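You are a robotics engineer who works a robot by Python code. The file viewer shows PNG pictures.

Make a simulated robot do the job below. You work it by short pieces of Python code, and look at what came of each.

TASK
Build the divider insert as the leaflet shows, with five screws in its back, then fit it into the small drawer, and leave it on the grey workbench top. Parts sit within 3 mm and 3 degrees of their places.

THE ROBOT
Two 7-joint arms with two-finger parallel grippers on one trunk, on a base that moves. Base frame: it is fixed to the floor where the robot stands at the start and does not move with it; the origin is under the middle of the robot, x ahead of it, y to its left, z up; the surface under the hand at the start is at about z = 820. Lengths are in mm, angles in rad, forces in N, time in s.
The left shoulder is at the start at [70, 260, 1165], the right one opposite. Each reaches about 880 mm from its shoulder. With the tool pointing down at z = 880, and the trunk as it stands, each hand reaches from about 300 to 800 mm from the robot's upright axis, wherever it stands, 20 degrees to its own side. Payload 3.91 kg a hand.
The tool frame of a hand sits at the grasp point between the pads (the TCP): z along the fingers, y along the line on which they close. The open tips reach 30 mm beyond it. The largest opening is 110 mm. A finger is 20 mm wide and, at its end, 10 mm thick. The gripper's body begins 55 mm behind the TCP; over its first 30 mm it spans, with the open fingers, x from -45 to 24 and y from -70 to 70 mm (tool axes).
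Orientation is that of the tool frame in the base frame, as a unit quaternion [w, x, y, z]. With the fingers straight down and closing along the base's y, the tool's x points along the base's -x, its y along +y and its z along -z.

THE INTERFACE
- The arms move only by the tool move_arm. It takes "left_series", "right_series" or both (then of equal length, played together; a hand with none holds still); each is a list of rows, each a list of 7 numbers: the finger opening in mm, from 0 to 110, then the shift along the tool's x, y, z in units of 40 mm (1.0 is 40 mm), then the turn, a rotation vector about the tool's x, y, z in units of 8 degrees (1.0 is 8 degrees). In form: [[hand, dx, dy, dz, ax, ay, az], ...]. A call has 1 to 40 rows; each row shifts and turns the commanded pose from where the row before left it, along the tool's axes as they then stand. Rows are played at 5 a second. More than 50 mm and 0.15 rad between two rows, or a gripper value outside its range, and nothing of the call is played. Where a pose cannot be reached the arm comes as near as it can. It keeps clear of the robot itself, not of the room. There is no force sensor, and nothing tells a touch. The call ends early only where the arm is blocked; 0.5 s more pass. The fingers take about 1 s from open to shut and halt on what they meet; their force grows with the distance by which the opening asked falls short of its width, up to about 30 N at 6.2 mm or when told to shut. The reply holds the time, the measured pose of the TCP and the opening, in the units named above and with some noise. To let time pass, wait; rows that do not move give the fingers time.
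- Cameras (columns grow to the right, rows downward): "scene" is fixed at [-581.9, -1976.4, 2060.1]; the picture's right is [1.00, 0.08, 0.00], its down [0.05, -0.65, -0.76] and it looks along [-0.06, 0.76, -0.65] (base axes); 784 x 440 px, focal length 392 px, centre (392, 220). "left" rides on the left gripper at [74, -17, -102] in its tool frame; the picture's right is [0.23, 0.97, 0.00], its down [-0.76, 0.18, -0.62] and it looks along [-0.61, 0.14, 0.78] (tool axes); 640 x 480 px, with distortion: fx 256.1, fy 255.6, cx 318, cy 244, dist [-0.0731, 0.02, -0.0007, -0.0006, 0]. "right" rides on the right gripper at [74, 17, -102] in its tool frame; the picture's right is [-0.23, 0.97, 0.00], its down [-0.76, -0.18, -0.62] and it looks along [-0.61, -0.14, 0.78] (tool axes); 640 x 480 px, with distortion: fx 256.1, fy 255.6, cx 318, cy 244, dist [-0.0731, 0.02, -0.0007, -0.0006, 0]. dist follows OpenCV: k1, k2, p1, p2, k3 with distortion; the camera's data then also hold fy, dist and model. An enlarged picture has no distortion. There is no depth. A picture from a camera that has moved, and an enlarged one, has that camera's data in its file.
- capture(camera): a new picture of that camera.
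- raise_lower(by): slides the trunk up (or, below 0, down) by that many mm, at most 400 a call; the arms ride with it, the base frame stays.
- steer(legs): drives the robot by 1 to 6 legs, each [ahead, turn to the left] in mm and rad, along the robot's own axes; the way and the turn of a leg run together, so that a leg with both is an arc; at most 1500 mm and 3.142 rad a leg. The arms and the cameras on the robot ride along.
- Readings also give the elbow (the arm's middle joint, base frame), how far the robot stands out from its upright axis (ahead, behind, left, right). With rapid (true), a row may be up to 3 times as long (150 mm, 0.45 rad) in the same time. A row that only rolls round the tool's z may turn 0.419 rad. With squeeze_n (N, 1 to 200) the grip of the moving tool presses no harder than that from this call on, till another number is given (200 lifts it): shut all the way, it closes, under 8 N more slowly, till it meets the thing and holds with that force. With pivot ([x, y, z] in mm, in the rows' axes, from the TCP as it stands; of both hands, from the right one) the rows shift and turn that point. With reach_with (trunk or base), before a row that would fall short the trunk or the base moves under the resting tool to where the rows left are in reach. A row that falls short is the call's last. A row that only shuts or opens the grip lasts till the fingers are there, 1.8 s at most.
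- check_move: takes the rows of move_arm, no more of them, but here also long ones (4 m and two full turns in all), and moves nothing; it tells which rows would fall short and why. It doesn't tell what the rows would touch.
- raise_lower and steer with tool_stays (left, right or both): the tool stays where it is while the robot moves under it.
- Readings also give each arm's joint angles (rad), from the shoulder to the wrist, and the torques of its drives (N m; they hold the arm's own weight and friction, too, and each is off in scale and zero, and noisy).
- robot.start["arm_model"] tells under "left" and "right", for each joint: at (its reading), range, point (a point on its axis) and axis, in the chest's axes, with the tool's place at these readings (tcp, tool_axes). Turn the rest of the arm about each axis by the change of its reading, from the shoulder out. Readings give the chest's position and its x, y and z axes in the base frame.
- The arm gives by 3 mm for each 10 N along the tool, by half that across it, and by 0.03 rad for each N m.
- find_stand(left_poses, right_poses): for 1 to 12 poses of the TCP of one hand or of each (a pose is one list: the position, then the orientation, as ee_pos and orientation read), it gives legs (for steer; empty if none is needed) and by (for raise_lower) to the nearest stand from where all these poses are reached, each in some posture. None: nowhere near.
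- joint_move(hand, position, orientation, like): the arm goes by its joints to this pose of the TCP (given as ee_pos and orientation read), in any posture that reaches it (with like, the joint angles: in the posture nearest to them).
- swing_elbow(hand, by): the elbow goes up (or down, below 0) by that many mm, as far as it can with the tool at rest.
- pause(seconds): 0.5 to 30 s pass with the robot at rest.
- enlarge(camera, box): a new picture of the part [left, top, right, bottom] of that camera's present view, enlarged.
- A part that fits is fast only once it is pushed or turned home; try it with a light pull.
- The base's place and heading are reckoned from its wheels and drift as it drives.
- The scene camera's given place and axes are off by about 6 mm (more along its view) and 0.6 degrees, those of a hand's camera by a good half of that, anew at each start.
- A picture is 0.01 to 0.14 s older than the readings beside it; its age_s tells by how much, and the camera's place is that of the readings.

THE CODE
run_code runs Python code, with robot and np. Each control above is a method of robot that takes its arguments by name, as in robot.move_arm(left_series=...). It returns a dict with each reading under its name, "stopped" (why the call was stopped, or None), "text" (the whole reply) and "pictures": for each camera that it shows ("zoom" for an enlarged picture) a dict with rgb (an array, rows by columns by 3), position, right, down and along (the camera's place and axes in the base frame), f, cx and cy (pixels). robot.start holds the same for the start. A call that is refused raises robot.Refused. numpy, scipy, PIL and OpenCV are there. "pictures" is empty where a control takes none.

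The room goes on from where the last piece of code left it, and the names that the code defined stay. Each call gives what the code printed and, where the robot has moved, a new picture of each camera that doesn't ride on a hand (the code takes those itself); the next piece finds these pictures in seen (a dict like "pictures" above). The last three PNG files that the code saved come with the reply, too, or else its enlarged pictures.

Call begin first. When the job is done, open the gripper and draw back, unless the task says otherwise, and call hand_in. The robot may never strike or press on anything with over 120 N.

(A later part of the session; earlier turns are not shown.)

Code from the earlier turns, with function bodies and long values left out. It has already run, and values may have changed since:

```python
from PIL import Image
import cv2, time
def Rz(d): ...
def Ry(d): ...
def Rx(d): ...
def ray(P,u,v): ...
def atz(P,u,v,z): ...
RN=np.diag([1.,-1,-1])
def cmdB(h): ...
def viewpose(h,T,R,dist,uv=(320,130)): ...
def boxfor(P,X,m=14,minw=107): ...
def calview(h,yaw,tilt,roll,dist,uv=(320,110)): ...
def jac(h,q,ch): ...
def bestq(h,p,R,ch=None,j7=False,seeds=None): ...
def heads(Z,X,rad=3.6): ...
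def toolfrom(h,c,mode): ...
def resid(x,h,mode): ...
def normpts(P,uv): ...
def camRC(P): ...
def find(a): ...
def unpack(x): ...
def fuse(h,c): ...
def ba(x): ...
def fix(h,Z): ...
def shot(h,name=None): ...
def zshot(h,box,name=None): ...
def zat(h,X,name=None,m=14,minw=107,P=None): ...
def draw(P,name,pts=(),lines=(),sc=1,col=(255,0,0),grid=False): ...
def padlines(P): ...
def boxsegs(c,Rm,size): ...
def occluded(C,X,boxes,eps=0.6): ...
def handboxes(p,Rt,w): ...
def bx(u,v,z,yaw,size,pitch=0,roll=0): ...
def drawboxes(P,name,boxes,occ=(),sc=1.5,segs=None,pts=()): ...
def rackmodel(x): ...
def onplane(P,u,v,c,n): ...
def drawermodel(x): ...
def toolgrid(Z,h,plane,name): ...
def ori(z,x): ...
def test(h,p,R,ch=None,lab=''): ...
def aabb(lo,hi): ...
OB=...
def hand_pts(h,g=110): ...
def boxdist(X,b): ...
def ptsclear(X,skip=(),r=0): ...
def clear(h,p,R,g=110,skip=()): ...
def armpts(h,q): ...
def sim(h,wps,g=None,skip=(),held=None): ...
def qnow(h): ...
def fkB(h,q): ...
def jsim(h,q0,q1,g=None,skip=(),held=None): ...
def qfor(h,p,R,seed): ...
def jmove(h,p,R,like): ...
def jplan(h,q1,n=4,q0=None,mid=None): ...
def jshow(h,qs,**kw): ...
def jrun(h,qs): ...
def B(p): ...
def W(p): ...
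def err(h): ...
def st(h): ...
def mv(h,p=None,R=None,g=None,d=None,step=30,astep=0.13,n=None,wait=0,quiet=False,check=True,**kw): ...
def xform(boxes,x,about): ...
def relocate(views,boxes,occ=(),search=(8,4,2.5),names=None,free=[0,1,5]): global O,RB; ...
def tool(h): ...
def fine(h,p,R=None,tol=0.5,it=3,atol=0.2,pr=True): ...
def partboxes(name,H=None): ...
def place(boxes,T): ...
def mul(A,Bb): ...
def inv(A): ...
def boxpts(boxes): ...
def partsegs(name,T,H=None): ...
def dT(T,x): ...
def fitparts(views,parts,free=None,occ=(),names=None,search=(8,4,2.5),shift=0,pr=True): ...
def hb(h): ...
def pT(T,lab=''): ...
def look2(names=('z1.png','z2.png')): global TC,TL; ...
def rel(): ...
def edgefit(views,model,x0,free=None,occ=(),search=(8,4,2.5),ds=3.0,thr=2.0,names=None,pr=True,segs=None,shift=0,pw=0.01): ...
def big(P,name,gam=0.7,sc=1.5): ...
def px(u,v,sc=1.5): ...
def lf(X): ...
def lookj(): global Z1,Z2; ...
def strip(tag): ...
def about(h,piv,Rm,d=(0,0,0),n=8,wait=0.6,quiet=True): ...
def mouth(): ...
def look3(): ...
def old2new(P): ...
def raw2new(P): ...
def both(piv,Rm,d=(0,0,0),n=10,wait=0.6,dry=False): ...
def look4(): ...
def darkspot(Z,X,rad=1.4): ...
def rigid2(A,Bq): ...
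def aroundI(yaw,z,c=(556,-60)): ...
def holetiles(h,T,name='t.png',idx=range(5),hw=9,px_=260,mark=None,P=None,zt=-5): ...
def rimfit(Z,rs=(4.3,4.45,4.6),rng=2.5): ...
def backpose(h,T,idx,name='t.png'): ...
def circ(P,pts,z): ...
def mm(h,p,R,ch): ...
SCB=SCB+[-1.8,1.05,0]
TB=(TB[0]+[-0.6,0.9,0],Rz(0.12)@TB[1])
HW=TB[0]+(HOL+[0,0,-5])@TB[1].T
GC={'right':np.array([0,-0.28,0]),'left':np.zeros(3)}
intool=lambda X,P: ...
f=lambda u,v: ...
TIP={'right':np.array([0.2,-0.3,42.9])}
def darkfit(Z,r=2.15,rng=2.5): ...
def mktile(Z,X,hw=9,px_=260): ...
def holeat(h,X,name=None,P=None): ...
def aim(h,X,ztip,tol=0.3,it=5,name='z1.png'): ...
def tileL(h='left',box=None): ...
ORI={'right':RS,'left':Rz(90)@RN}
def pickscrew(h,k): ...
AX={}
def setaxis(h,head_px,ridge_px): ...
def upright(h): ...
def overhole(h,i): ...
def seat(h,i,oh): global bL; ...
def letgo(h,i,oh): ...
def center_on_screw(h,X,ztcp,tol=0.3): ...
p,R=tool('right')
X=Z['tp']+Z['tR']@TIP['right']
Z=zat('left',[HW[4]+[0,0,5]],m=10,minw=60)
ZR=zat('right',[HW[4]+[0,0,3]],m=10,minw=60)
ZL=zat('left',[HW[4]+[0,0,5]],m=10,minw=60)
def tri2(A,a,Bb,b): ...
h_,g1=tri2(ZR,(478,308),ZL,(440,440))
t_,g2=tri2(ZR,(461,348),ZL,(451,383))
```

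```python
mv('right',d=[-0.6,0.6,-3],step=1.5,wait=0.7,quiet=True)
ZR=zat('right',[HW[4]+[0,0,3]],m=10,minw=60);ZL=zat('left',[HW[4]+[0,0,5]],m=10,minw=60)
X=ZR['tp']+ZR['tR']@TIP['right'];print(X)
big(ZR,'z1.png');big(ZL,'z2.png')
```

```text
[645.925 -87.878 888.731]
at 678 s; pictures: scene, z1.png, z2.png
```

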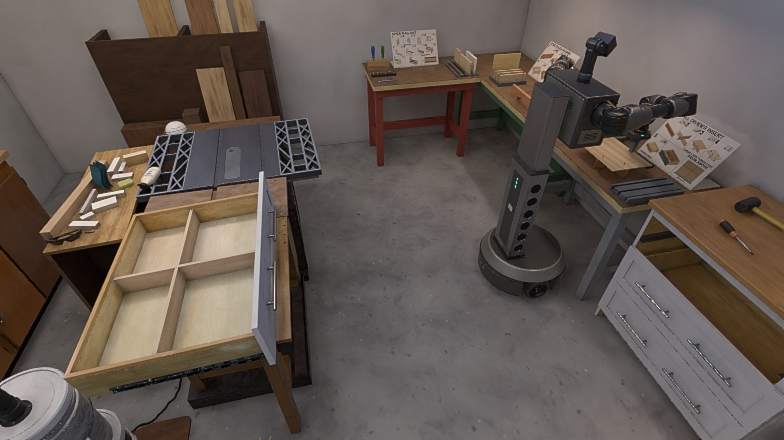

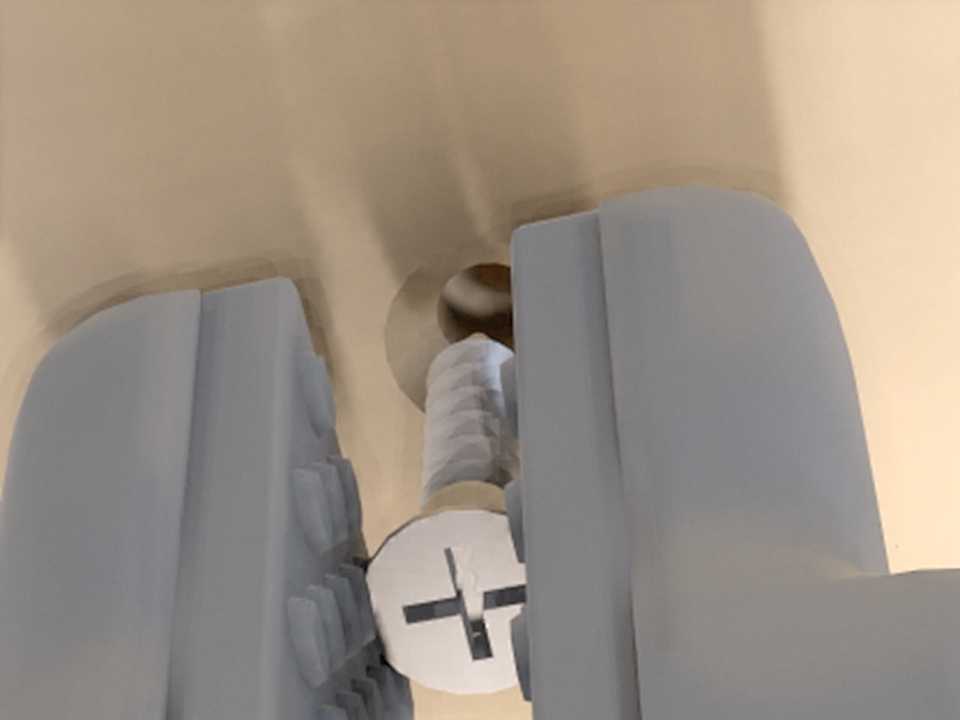

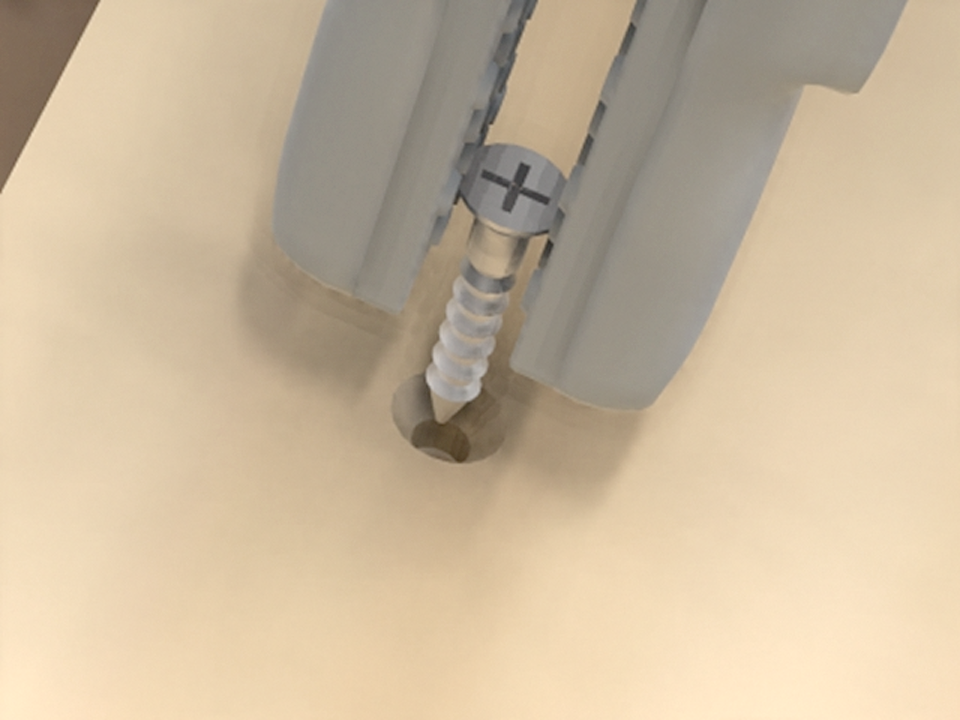

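```python
h_,g1=tri2(ZR,(484,309),ZL,(440,440));t_,g2=tri2(ZR,(478,332),ZL,(442,423));print(h_,g1,t_,g2,t_-h_)
# pilot
print(atz(ZR,*px(484,309),887.9), atz(ZR,*px(490,290),885))
```

```text
[645.8   -88.814 887.817] [-0.491  0.014 -0.057] [646.027 -88.672 889.405] [-0.467  0.013 -0.055] [0.227 0.142 1.588]
[645.54  -88.863 887.9  ] [645.498 -88.199 885.   ]
at 678 s; pictures: none, as the robot has not moved
```

```python
def seat2(h,i,oh,zs,d0=(0,0)):
    ims=[tileL(oh)]
    p,R=tool(h);off=p[2]-cmdB(h)[0][2];z=(p+R@TIP[h])[2];d0=list(d0)
    for zt in zs:
        mv(h,d=d0+[zt-z],step=0.8,wait=0.6,quiet=True);d0=[0,0];z=zt;p,R=tool(h);print('tip',(p+R@TIP[h]).round(1),'lag',round(p[2]-cmdB(h)[0][2]-off,1));ims.append(tileL(oh))
    Image.fromarray(np.hstack(ims)).save('t.png')
seat2('right',4,'left',(885.5,883,881),d0=(-0.2,-0.1))
```

```text
tip [645.4 -89.  886.1] lag 0.6
tip [646.3 -87.7 884.2] lag 1.2
tip [646.2 -88.5 882.3] lag 1.3
at 683 s; pictures: scene, t.png
```

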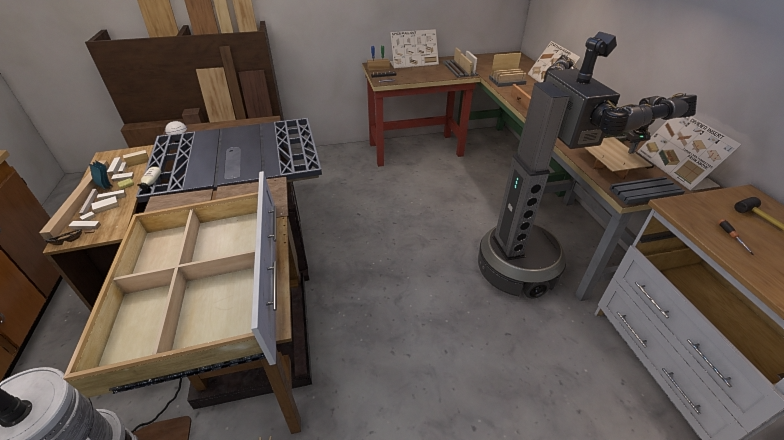

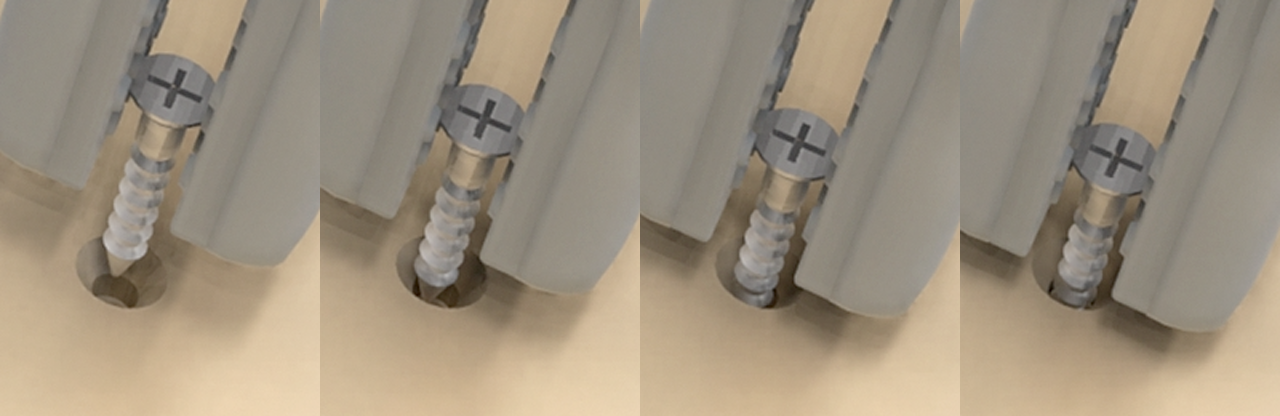

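```python
seat2('right',4,'left',(881.1,),d0=(-0.2,-0.2));print(err('right'))
```

```text
tip [645.6 -88.  882.1] lag 1.0
(array([ 0.208, -0.2  ,  3.645]), array([-0.139, -0.099,  0.029]))
at 684 s; pictures: scene, t.png
```

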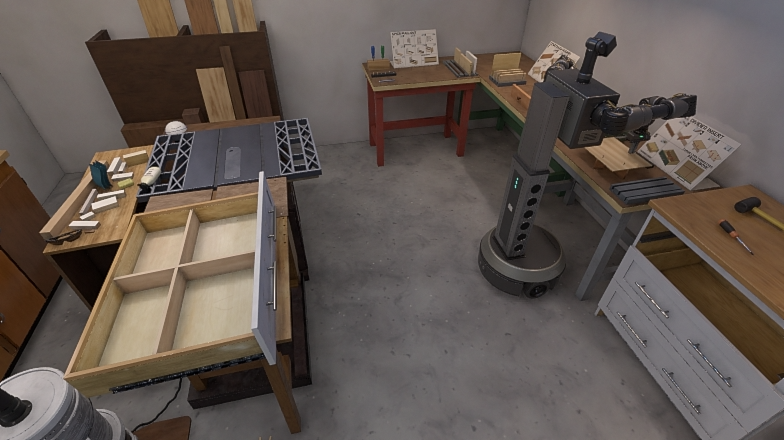

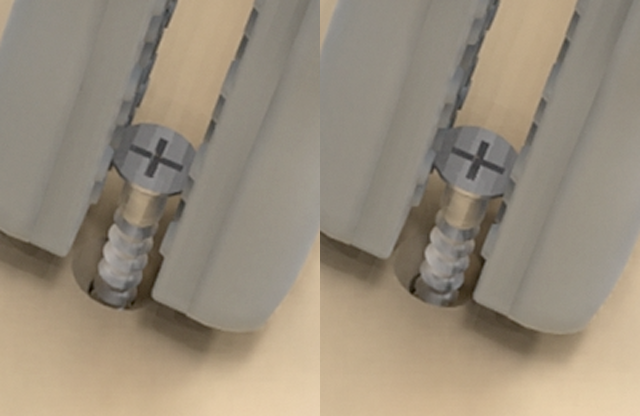

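```python
mv('right',d=[0,0,2],step=1,wait=0.5,quiet=True)
letgo('right',4,'left');st('right')
```

```text
R B [645.4 -89.6 949.8] x [ 0. -1.  0.] z [ 0.038 -0.004 -0.999] w 22.1 err [ 0.7 -1.2  0.7] [-0.21 -0.01  0.03] q [ 1.7   0.02 -1.93  1.6  -1.21  0.08  1.58]
at 691 s; pictures: scene, t2.png
```

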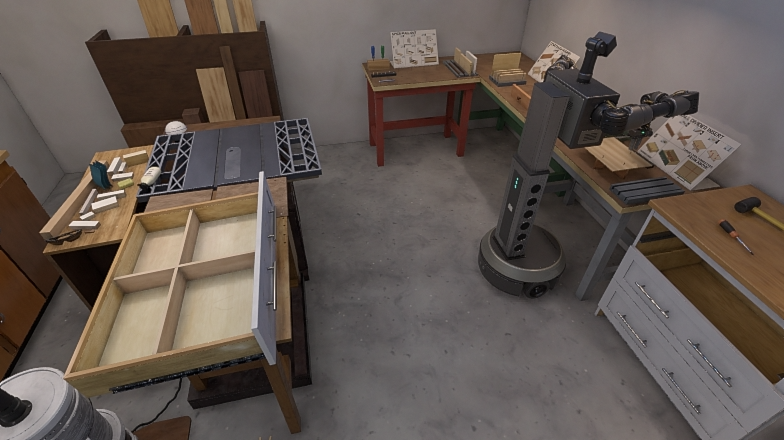

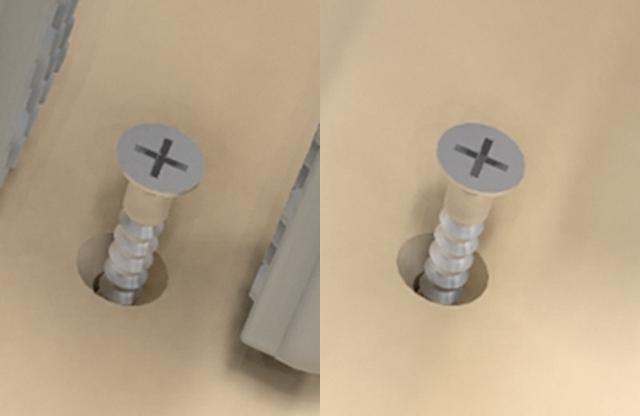

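```python
print(OB.keys(), ORI, GC)
mv('right',d=[0,0,40],step=15,quiet=True)
Rw=Rz(80)@Ry(-65)@RN;pw=viewpose('right',HW[1],Rw,290);print(pw)
sim('right',[(np.r_[pw[:2],1000],Rw),(pw,Rw)],g=60)
```

```text
dict_keys(['table', 'wall', 'rack', 'back', 'long', 'cross', 'drawer', 'leaflet', 'strip', 'chest', 'drivers', 'load']) {'right': array([[ 0., -1.,  0.],
       [-1., -0.,  0.],
       [ 0.,  0., -1.]]), 'left': array([[ 0.,  1.,  0.],
       [ 1., -0.,  0.],
       [ 0.,  0., -1.]])} {'right': array([ 0.  , -0.28,  0.  ]), 'left': array([0., 0., 0.])}
[ 499.193 -184.345  963.019]
[ 499. -184. 1000.] hand (56.3, 'back') arm (109.7, 'chest') load  other 115 q [ 1.33  1.04 -1.98  2.41 -0.07 -0.14 -2.1 ] e 0
[ 499. -184.  963.] hand (51.3, 'back') arm (80.0, 'chest') load  other 205 q [ 1.23  1.02 -2.01  2.33 -0.01 -0.11 -2.2 ] e 0
every row is in reach
at 692 s; pictures: scene
```

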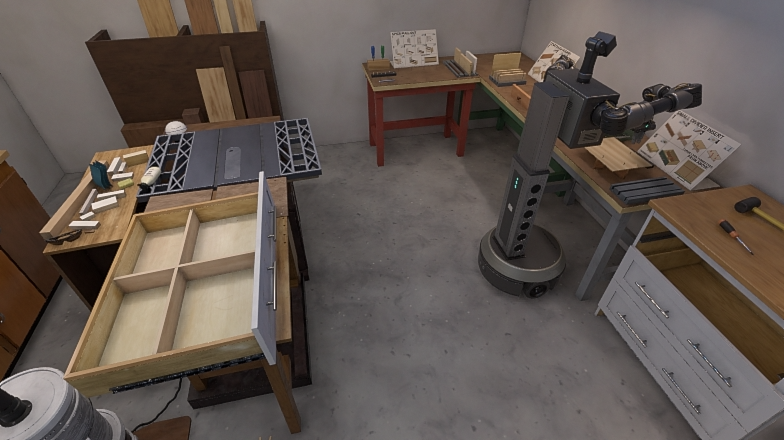

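```python
print(OB['back'],OB['load'])
mv('right',d=[0,0,40],step=15,quiet=True)
mv('right',[499,-190,1030],Rw,g=60,step=25)
mv('right',[499,-190,975],Rw,step=20)
sim('left',[([640,60,1030],ORI['left']),(np.r_[SCB[1][:2],960],ORI['left']),(SCB[1]+[0,0,23],ORI['left'])],g=22,skip=('strip',))
```

```text
[(array([555.9, -59.8, 887.5]), array([[ 0.005, -1.   , -0.   ],
       [-1.   , -0.005, -0.   ],
       [ 0.   ,  0.   , -1.   ]]), array([330., 250.,   5.]))] []
Traceback (most recent call last):
  File "code145", line 3, in <module>
    mv('right',[499,-190,1030],Rw,g=60,step=25)
    ~~^^^^^^^^^^^^^^^^^^^^^^^^^^^^^^^^^^^^^^^^^
  File "code49", line 18, in mv
    if 'every row is in reach' not in c['text']: raise RuntimeError(c['text'])
                                                 ^^^^^^^^^^^^^^^^^^^^^^^^^^^^^
RuntimeError: right hand would fall short: row 13, 14, 15, 16, 17, 18, 19, 20, 21, 22, 23 (row 13: joint 3, 4 at its end (1 is at the shoulder); short by 7.0 mm and 0.105 rad; another posture of the arm reaches the last pose; with reach_with the robot looks for a place from which the rows are in reach)
at 693 s; pictures: scene
```

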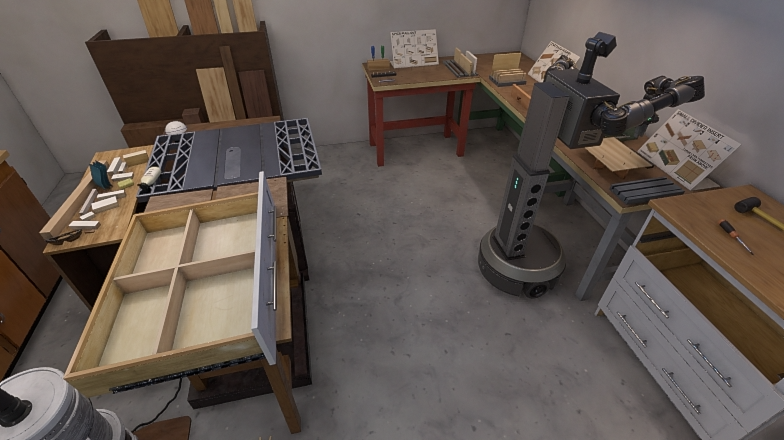

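```python
st('right')
OB['screws']=[(np.r_[HW[i][:2],896],np.eye(3),np.array([8,8,13.])) for i in range(5)]
sim('right',[([580,-170,1010],RN),([540,-170,1000],Rz(60)@Ry(-20)@RN),([510,-190,975],Rw)],g=60)
```

```text
R B [ 643.6  -88.7 1031.7] x [-0. -1.  0.] z [ 0.04  -0.003 -0.999] w 22.1 err [-1.2 -0.2  2.6] [-0.14 -0.1  -0.04] q [ 1.89  0.03 -1.91  1.67 -1.22  0.25  1.64]
[ 580. -170. 1010.] hand (87.0, 'screws') arm (245.9, 'screws') load  other 132 q [ 1.96  0.21 -2.06  2.07 -1.05  0.16  0.24] e 0
[ 540. -170. 1000.] hand (76.4, 'screws') arm (224.3, 'screws') load  other 168 q [ 1.89  0.39 -2.05  2.39 -0.88 -0.3  -0.75] e 0
[ 510. -190.  975.] hand (54.0, 'screws') arm (90.2, 'chest') load  other 190 q [ 1.55  0.92 -2.42  2.33  0.23 -0.08 -2.16] e 0
every row is in reach
at 693 s; pictures: scene
```

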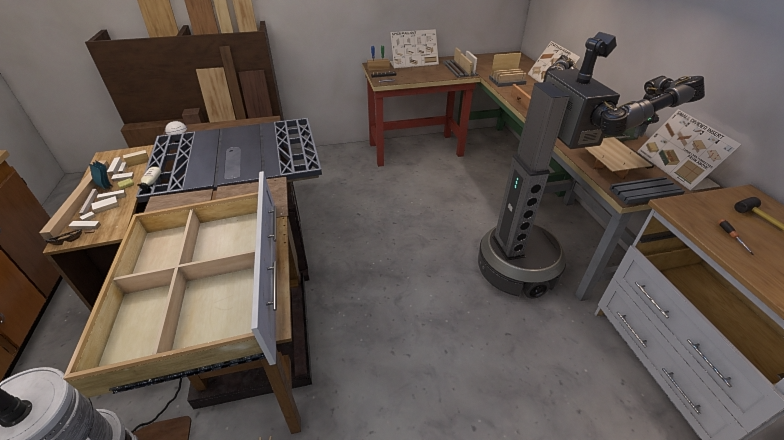

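```python
mv('right',[580,-170,1010],RN,g=60,step=25,quiet=True);mv('right',[540,-170,1000],Rz(60)@Ry(-20)@RN,quiet=True);mv('right',[510,-190,975],Rw,step=20)
sim('left',[([640,80,1010],RN),([700,40,1000],ORI['left']),(np.r_[SCB[1][:2],960],ORI['left']),(SCB[1]+[0,0,23],ORI['left'])],g=22,skip=('strip',))
```

```text
R B [ 511.8 -191.5  975.9] x [0.07 0.42 0.91] z [ 0.157  0.893 -0.423] w 59.6 err [ 1.8 -1.5  0.9] [-0.07 -0.37  0.23] q [ 1.2   1.05 -1.88  2.32 -0.11 -0.07 -2.16]
[ 640.   80. 1010.] hand (54.4, 'drawer') arm (120.3, 'drawer') load  other 217 q [ 1.92  0.32 -2.06  1.88 -1.12  0.2  -0.05] e 0
[ 700.   40. 1000.] hand (80.0, 'back') arm (198.3, 'leaflet') load  other 220 q [ 1.78  0.2  -1.92  1.52 -1.28  0.22  1.31] e 0
[754. -20. 960.] hand (63.3, 'back') arm (131.9, 'leaflet') load  other 193 q [ 1.69 -0.06 -2.03  1.04 -1.22  0.33  1.13] e 0
[754. -20. 872.] hand (21.8, 'table') arm (94.7, 'leaflet') load  other 188 q [ 1.53 -0.1  -2.11  0.9  -1.11  0.28  1.08] e 0
every row is in reach
at 700 s; pictures: scene
```

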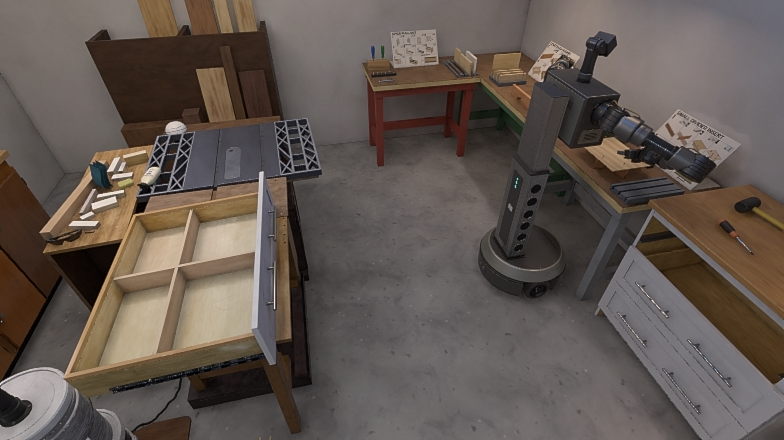

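```python
mv('left',[640,80,1010],RN,g=22,step=25,quiet=True)
Rl=ORI['left'];mv('left',[545,-30,960],Rl,step=25,wait=0.6)
ims=[]
P=shot('left');print(P['position'])
Zs=holetiles('left',TB,'t.png',idx=[1,2,3,4,0])
```

```text
L B [544.4 -29.  960.6] x [0.01 1.   0.  ] z [-0.003  0.    -1.   ] w 22.5 err [-0.6  1.   0.6] [ 0.02  0.16 -0.29] q [ 1.71  0.07 -1.88  2.   -1.24  0.01  1.91]
[ 527.822   43.313 1058.821]
at 707 s; pictures: scene, t.png
```

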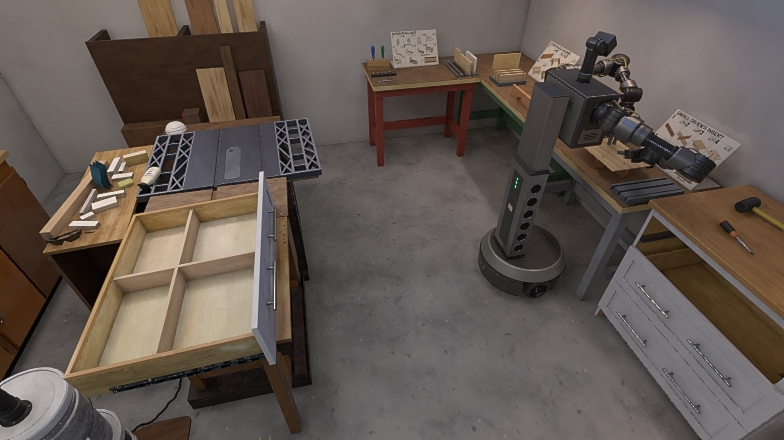

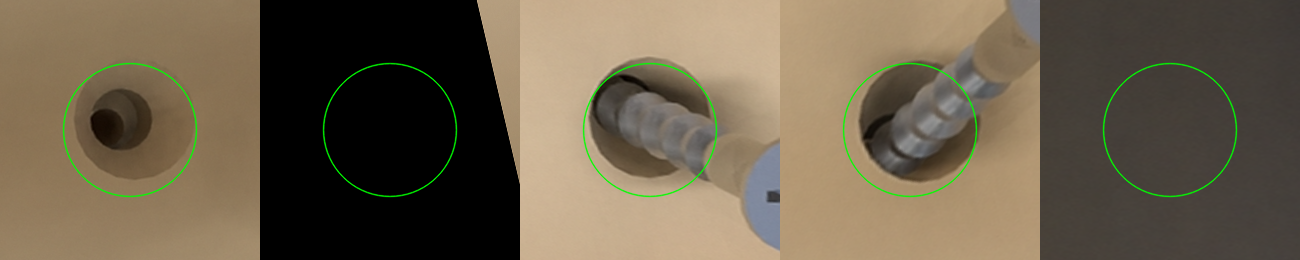

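```python
mv('left',[545,55,960],Rl,step=25,wait=0.6)
P=shot('left');print(P['position'])
Zs=holetiles('left',TB,'t.png',idx=[2,1],px_=400)
```

```text
L B [544.4  56.2 959.3] x [0.01 1.   0.  ] z [-0.003  0.    -1.   ] w 22.5 err [-0.6  1.2 -0.7] [ 0.02  0.16 -0.29] q [ 1.73  0.29 -1.93  2.17 -1.23 -0.04  1.84]
[ 527.794  129.099 1058.587]
at 709 s; pictures: scene, t.png
```

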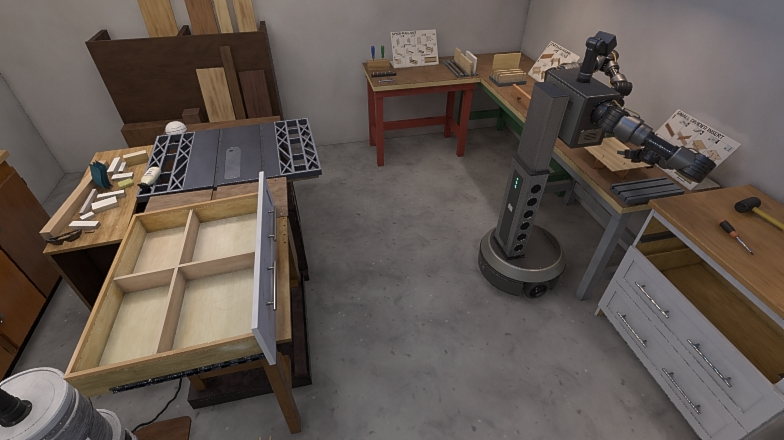

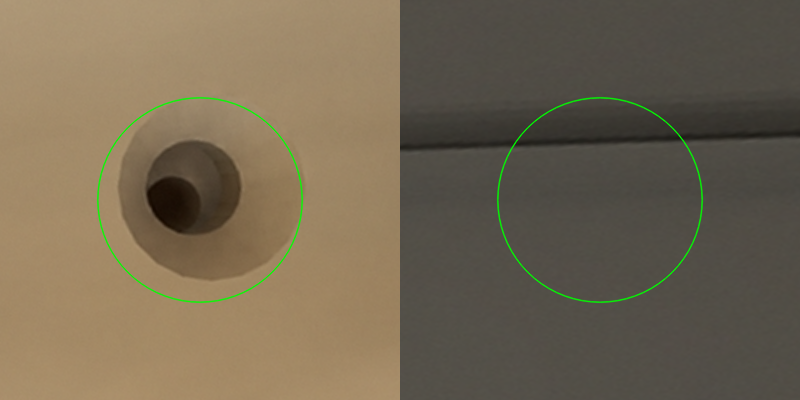

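```python
mv('left',[700,30,1000],ORI['left'],step=25,quiet=True)
pickscrew('left',1);st('left')
```

```text
[754. -20. 960.] hand (63.3, 'back') arm (131.9, 'leaflet') load  other 194 q [ 1.71 -0.06 -2.06  1.06 -1.19  0.36  1.15] e 0
[754. -20. 872.] hand (21.8, 'table') arm (94.7, 'leaflet') load  other 189 q [ 1.54 -0.11 -2.14  0.92 -1.09  0.31  1.11] e 0
every row is in reach
  off [  0.87   0.77 -17.81]
  off [ 0.58  0.1  -0.51]
  off [-0.3   0.14  0.31]
  off [-0.27  0.08  0.27]
width 6.0 head in hand [ 0.08 -0.27 23.23]
L B [753.9 -19.6 972.7] x [0. 1. 0.] z [-0.003  0.    -1.   ] w 6.0 err [-1.2 -0.2 -0.2] [ 0.02  0.16 -0.13] q [ 1.72 -0.06 -2.04  1.05 -1.22  0.36  1.13]
at 726 s; pictures: scene, z1.png
```

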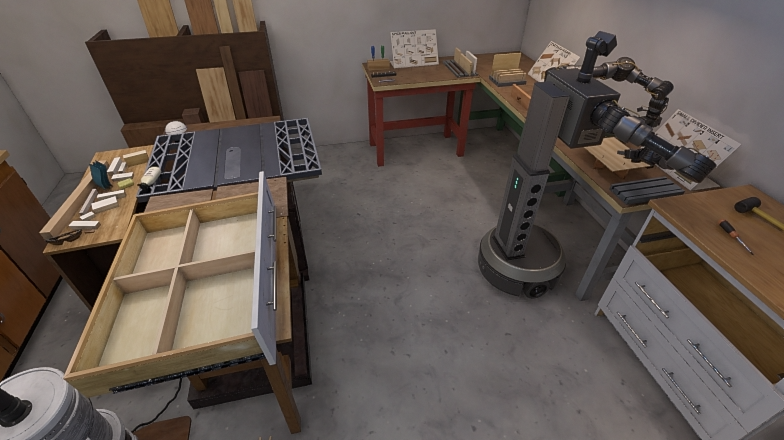

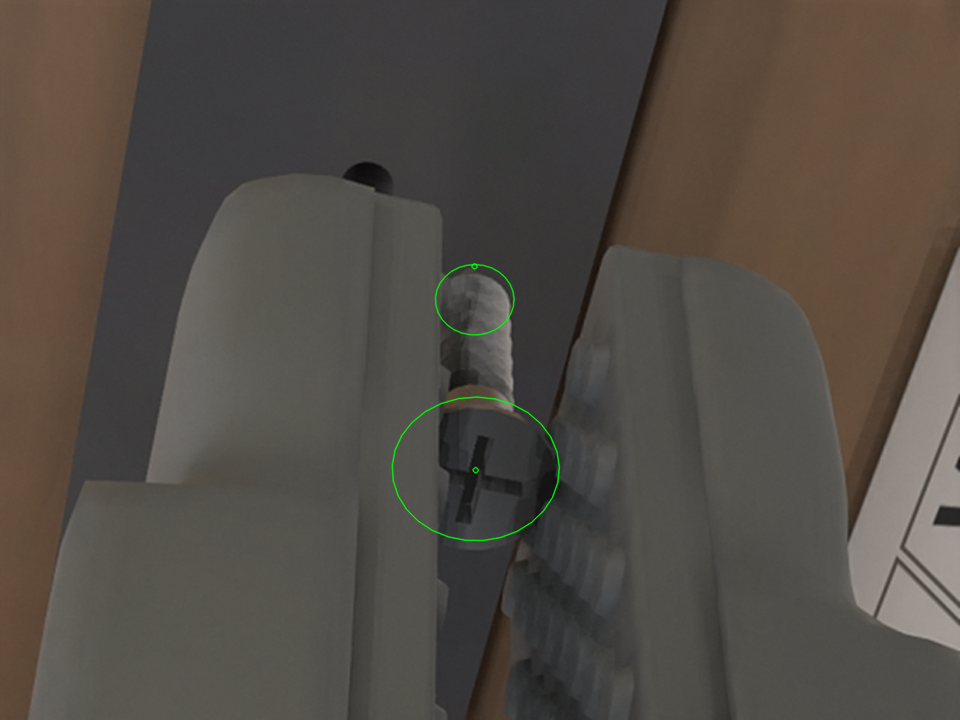

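```python
setaxis('left',(473,478),(472,309))
e=overhole('left',1)
ZR=zat('right',[HW[1]+[0,0,5]],m=10,minw=60);ZL=zat('left',[HW[1]+[0,0,3]],m=10,minw=60)
big(ZR,'z2.png');big(ZL,'z3.png');print(HW[1],ZL['tp']+ZL['tR']@TIP['left'])
```

```text
[-0.38  0.   23.23] [-0.49  0.01 43.23] [-0.3  0. ]
[530. -24. 983.] hand (50.1, 'screws') arm (153.7, 'leaflet') load  other 114 q [ 1.72  0.08 -1.8   2.09 -1.31  0.03  1.99] e 0
[530. -24. 925.] hand (5.2, 'back') arm (157.7, 'screws') load  other 93 q [ 1.61  0.07 -1.89  2.02 -1.28 -0.1   1.93] e 0
every row is in reach
  aim [-0.08 -0.15 -9.85] 0.38
  aim [0.82 0.98 0.21] 0.3
  aim [0.3  0.44 1.06] 0.21
  aim [ 0.45 -0.17  0.67] 0.19
  aim [ 0.43 -0.04  0.7 ] 0.2
[532.113 -23.039 890.   ] [531.68  -22.996 890.298]
at 736 s; pictures: scene, z1.png, z2.png, z3.png
```

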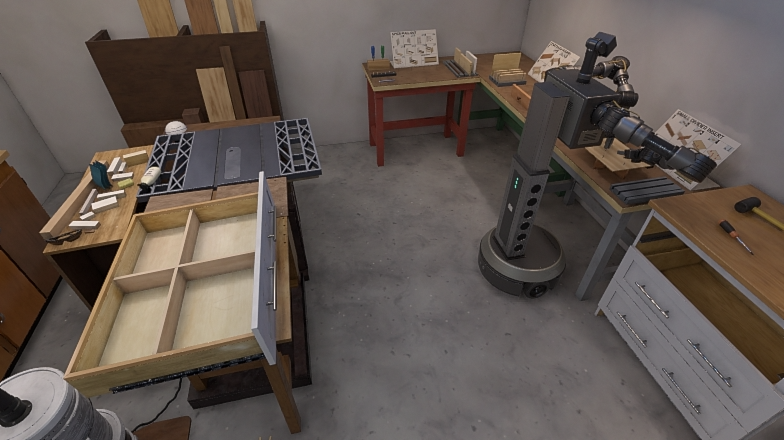

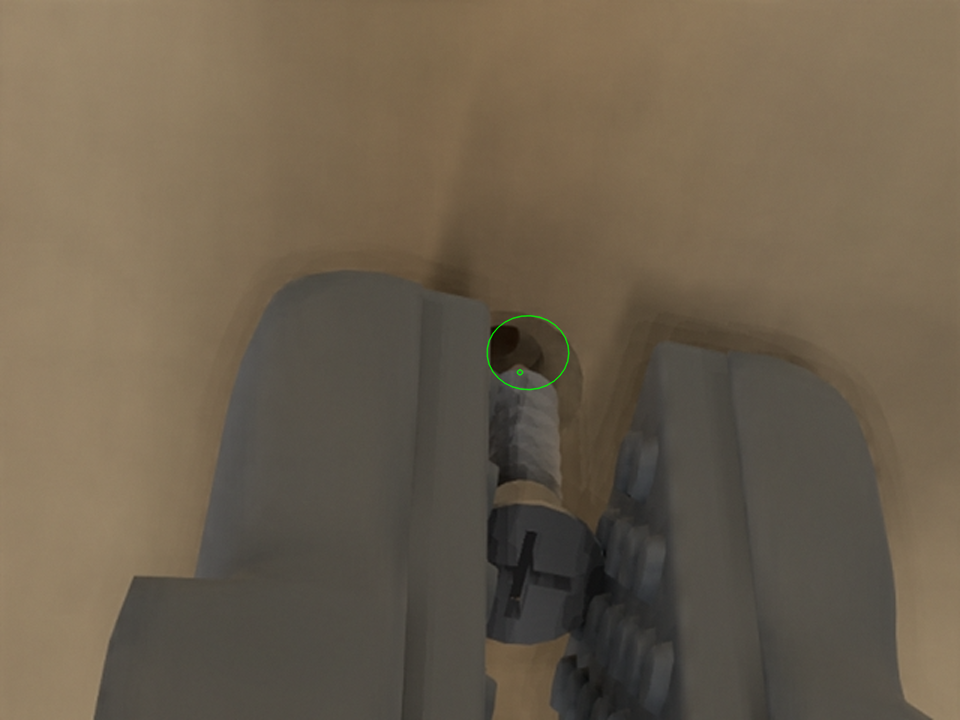

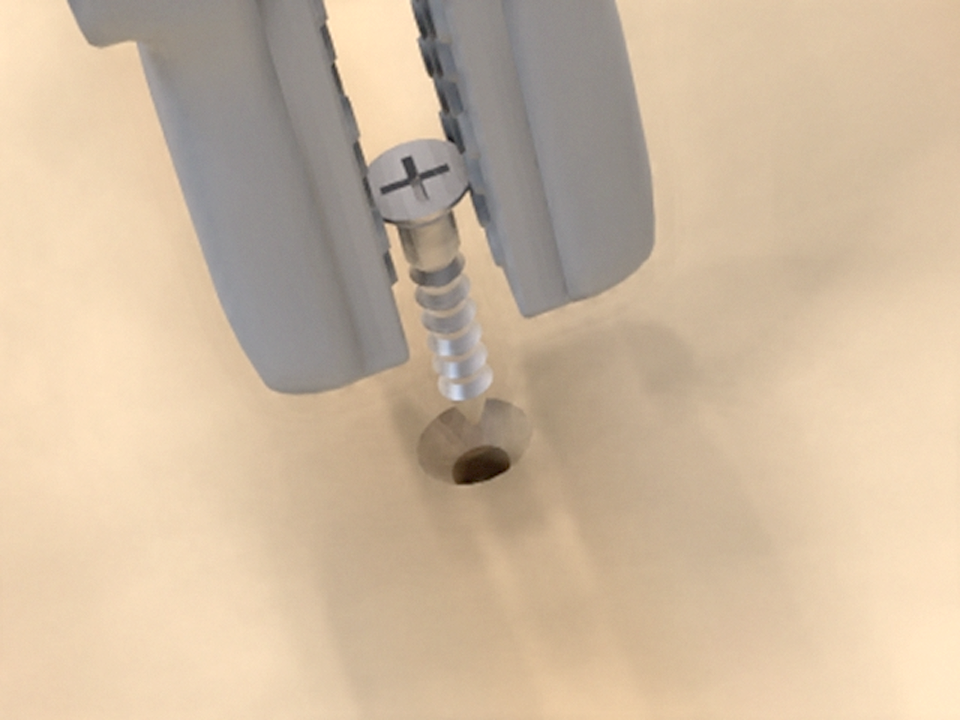

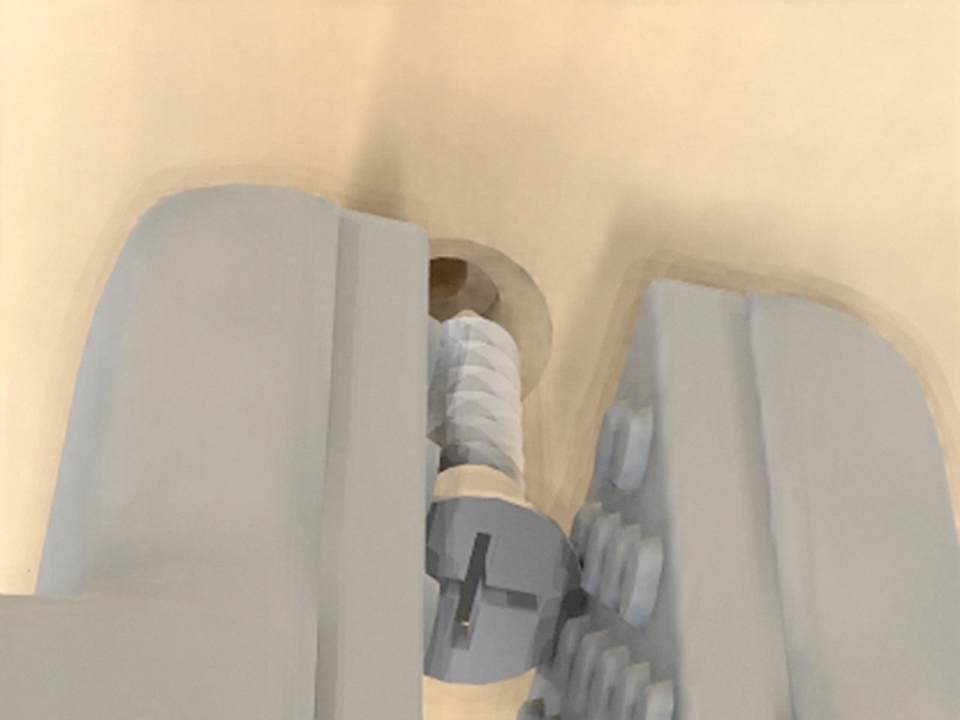

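```python
h_,g1=tri2(ZL,(453,299),ZR,(481,466));t_,g2=tri2(ZL,(466,310),ZR,(475,423));print(h_,g1,t_,g2,t_-h_)
print(atz(ZL,*px(453,299),887.9), atz(ZL,*px(440,270),885))
```

```text
[530.81  -23.775 887.378] [0.845 0.013 0.088] [531.187 -22.705 890.15 ] [0.667 0.011 0.072] [0.377 1.07  2.772]
[531.179 -23.524 887.9  ] [530.711 -23.874 885.   ]
at 736 s; pictures: none, as the robot has not moved
```

```python
HW[1]=np.array([531.0,-23.7,890])
def look2(h,oh,i):
    global ZA,ZO
    ZA=zat(h,[HW[i]+[0,0,3]],m=10,minw=60);ZO=zat(oh,[HW[i]+[0,0,5]],m=10,minw=60)
    a=lambda Z:(255*(Z['rgb']/np.percentile(Z['rgb'],99.5)).clip(0,1)**0.7).astype(np.uint8)
    ims=[cv2.resize(a(Z)[140:340,220:420],None,fx=3,fy=3,interpolation=cv2.INTER_CUBIC) for Z in (ZA,ZO)]
    Image.fromarray(np.hstack(ims)).save('t.png');print('tip',(ZA['tp']+ZA['tR']@TIP[h]).round(2))
def off2(ha,ta,ho,to):
    f=lambda uv,k:((uv[0]-600*k+.5)/3-.5+220,(uv[1]+.5)/3-.5+140)
    def t(a,b):
        o1,d1=ray(ZA,*f(a,0));o2,d2=ray(ZO,*f(b,1));s=np.linalg.lstsq(np.c_[d1,-d2],o2-o1,rcond=None)[0];return (o1+d1*s[0]+o2+d2*s[1])/2
    H,T=t(ha,ho),t(ta,to);print('hole',H.round(2),'tip-hole',(T-H).round(2));return T-H
mv('left',d=[-0.75,-1.2,-1],step=1,wait=0.7,quiet=True);look2('left','right',1)
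```

```text
tip [530.68 -24.78 889.22]
at 737 s; pictures: scene, t.png
```

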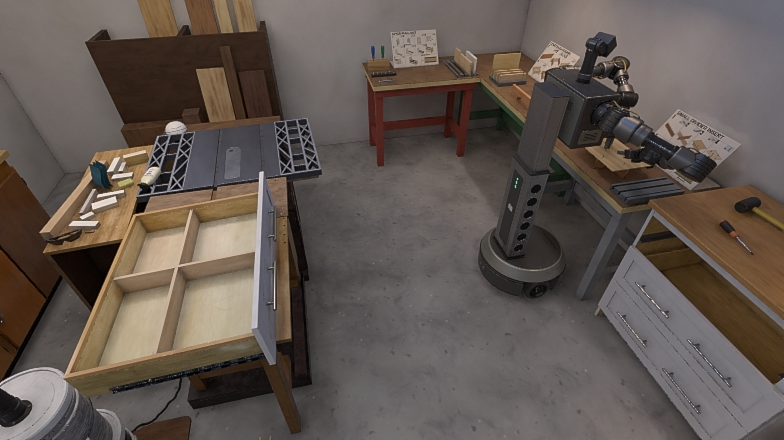

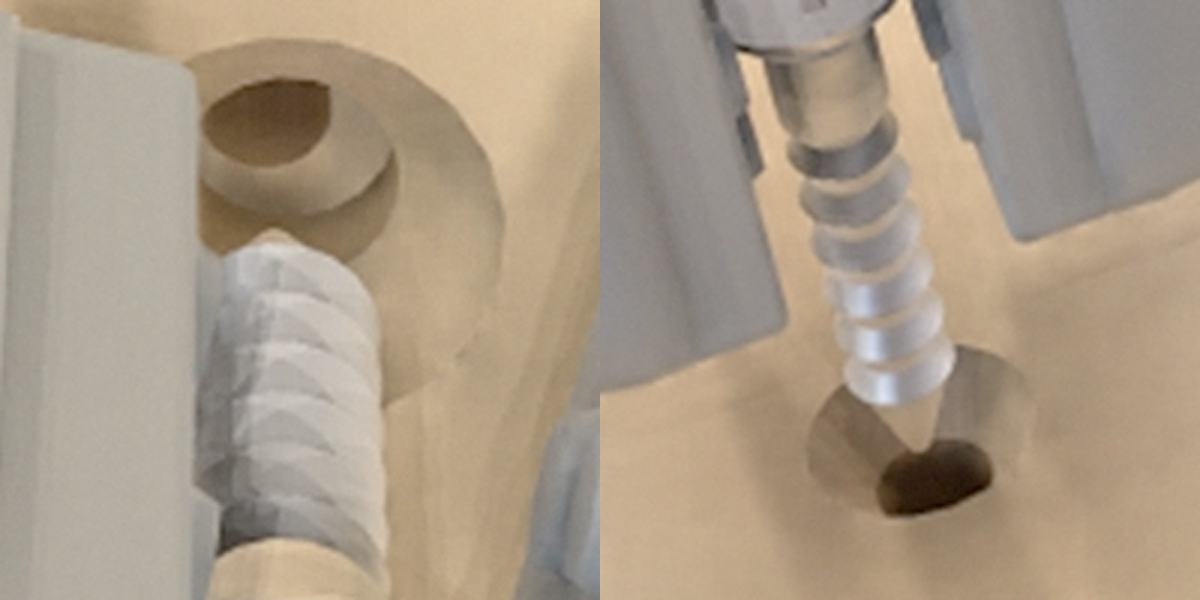

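```python
o=off2((295,172),(273,228),(935,480),(922,453))
bL=boxfor(shot('right'),[HW[1]+[0,0,8]],14,80)
d0=np.array([-0.3,-0.1])-o[:2];print(d0)
if np.linalg.norm(d0)<1.2: seat2('left',1,'right',(886,883.5,881),d0=d0*0.9)
```

```text
hole [530.61 -23.95 887.5 ] tip-hole [-0.28 -0.43  1.66]
[-0.017  0.33 ]
tip [531.2 -24.4 887.2] lag 1.2
tip [530.6 -24.6 884.9] lag 1.4
tip [530.4 -24.7 882.4] lag 1.4
at 742 s; pictures: scene, t.png
```

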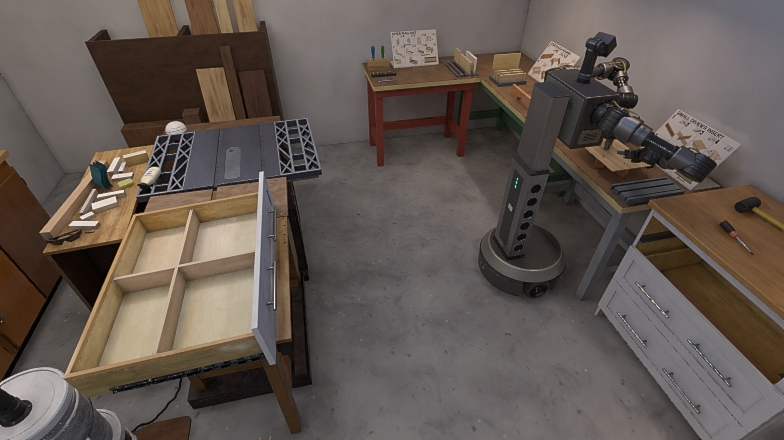

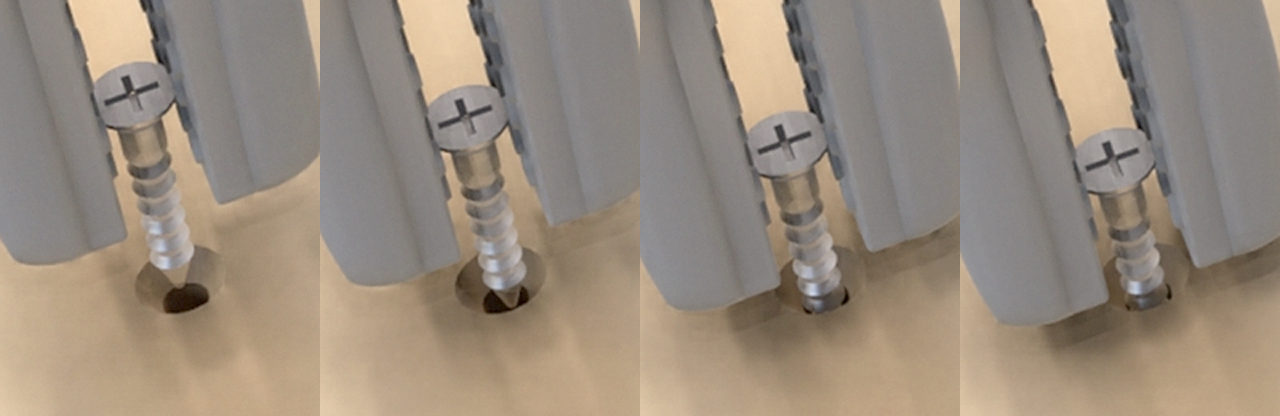

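```python
print(err('left'));seat2('left',1,'right',(880.8,));print(err('left'))
```

```text
(array([-0.212, -0.732,  1.376]), array([-0.344,  0.214, -0.128]))
tip [530.6 -24.6 882.1] lag 1.3
(array([-0.337, -0.8  ,  2.589]), array([-0.528,  0.077, -0.128]))
at 743 s; pictures: scene, t.png
```

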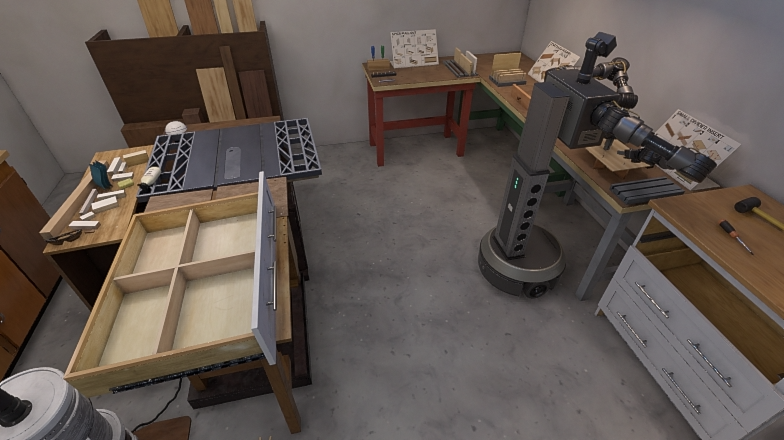

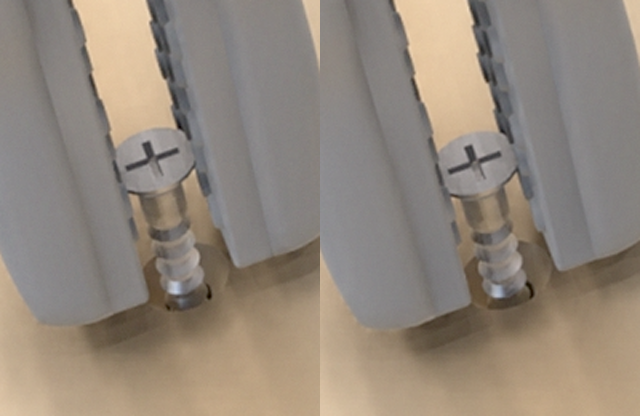

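```python
mv('left',d=[0,0,1.5],step=1,wait=0.5,quiet=True)
letgo('left',1,'right')
pickscrew('left',0);st('left')
```

```text
[754.  20. 960.] hand (41.3, 'screws') arm (131.9, 'leaflet') load  other 118 q [ 1.73  0.04 -2.1   1.17 -1.14  0.35  1.16] e 0
[754.  20. 872.] hand (21.8, 'table') arm (94.7, 'leaflet') load  other 217 q [ 1.57 -0.01 -2.17  1.04 -1.04  0.29  1.13] e 0
every row is in reach
  off [  0.18   0.41 -19.49]
  off [ 1.26 -0.17 -0.46]
  off [ 0.19  0.05 -0.55]
width 6.5 head in hand [ 0.05  0.19 24.04]
L B [755.4  20.  971.5] x [0. 1. 0.] z [-0.003  0.    -1.   ] w 6.5 err [0.4 0.1 0.5] [ 0.02  0.16 -0.13] q [ 1.76  0.03 -2.11  1.17 -1.14  0.39  1.17]
at 767 s; pictures: scene, t2.png, z1.png
```

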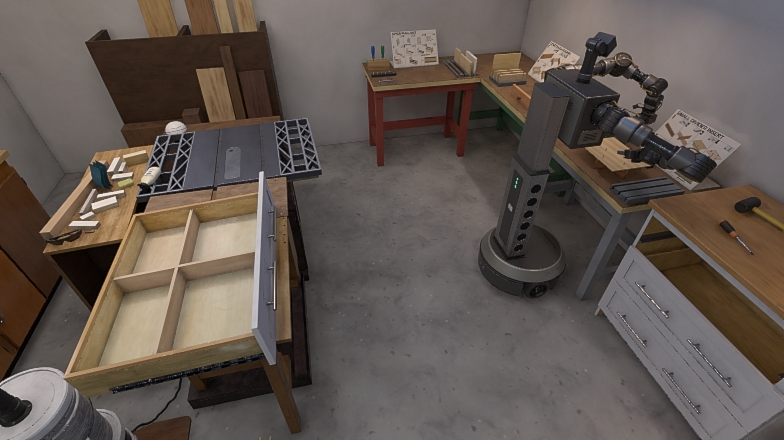

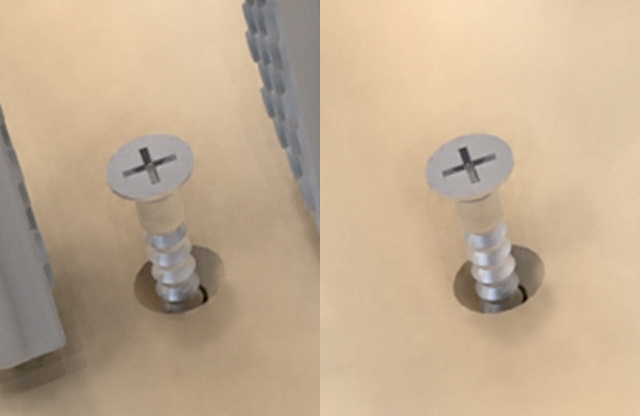

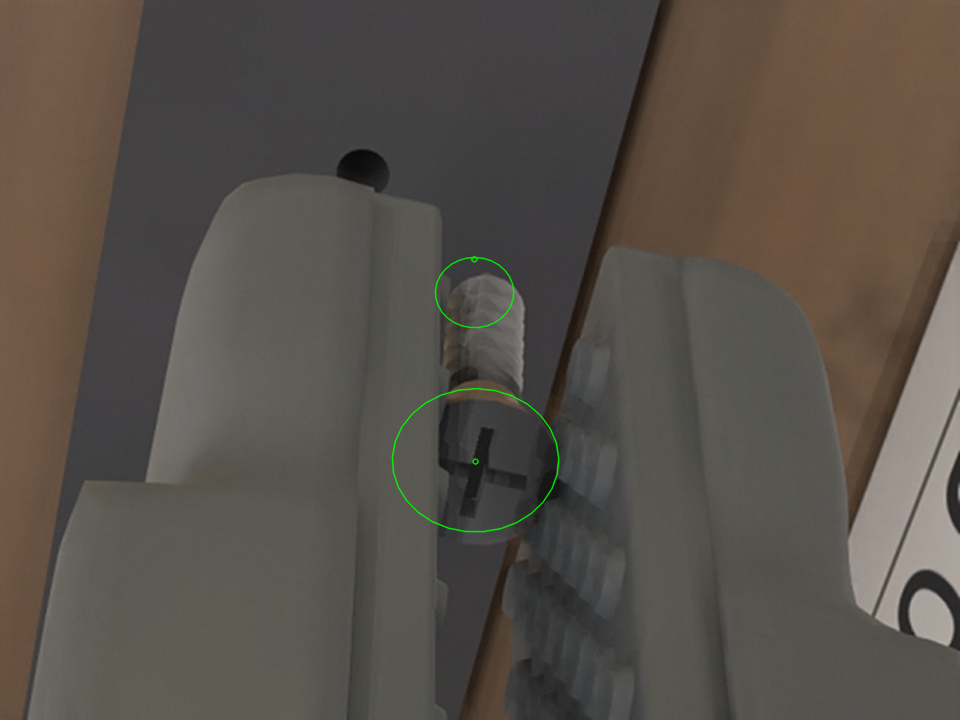

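```python
setaxis('left',(477,471),(485,311))
h='left';Rr=upright(h);t=lambda z:np.r_[HW[2][:2],z]-Rr@TIP[h]
sim(h,[(t(940),Rr),(t(882),Rr)],g=8)
mv(h,t(940),Rr,step=20,quiet=True);mv(h,t(903),Rr,step=10,wait=0.7,quiet=True)
Xm,sc,Z=holeat(h,HW[2],'z1.png');print(Xm,sc,Z['tp']+Z['tR']@TIP[h]);HW[2]=Xm
sim('right',[([510,-97,975],Rw)]);mv('right',[510,-97,975],Rw,step=20)
```

```text
[-0.45  0.21 24.04] [-0.95  0.92 44.03] [-1.4  2. ]
[530.  71. 984.] hand (51.2, 'screws') arm (152.5, 'leaflet') load  other 190 q [ 1.82  0.31 -1.94  2.25 -1.21  0.05  1.89] e 0
[530.  71. 926.] hand (5.3, 'back') arm (158.4, 'drawer') load  other 183 q [ 1.69  0.29 -2.01  2.18 -1.18 -0.09  1.84] e 0
every row is in reach
[530.025  70.459 890.   ] 0.43565717 [527.831  70.87  904.979]
[510. -97. 975.] hand (51.0, 'screws') arm (92.3, 'chest') load  other 98 q [ 1.19  0.76 -1.88  2.31 -0.06 -0.34 -2.07] e 0
every row is in reach
R B [512.4 -99.2 974.5] x [0.07 0.42 0.91] z [ 0.155  0.892 -0.424] w 59.6 err [ 2.4 -2.2 -0.5] [-0.12 -0.29  0.27] q [ 1.2   0.76 -1.87  2.31 -0.07 -0.33 -2.07]
at 773 s; pictures: scene, z1.png
```

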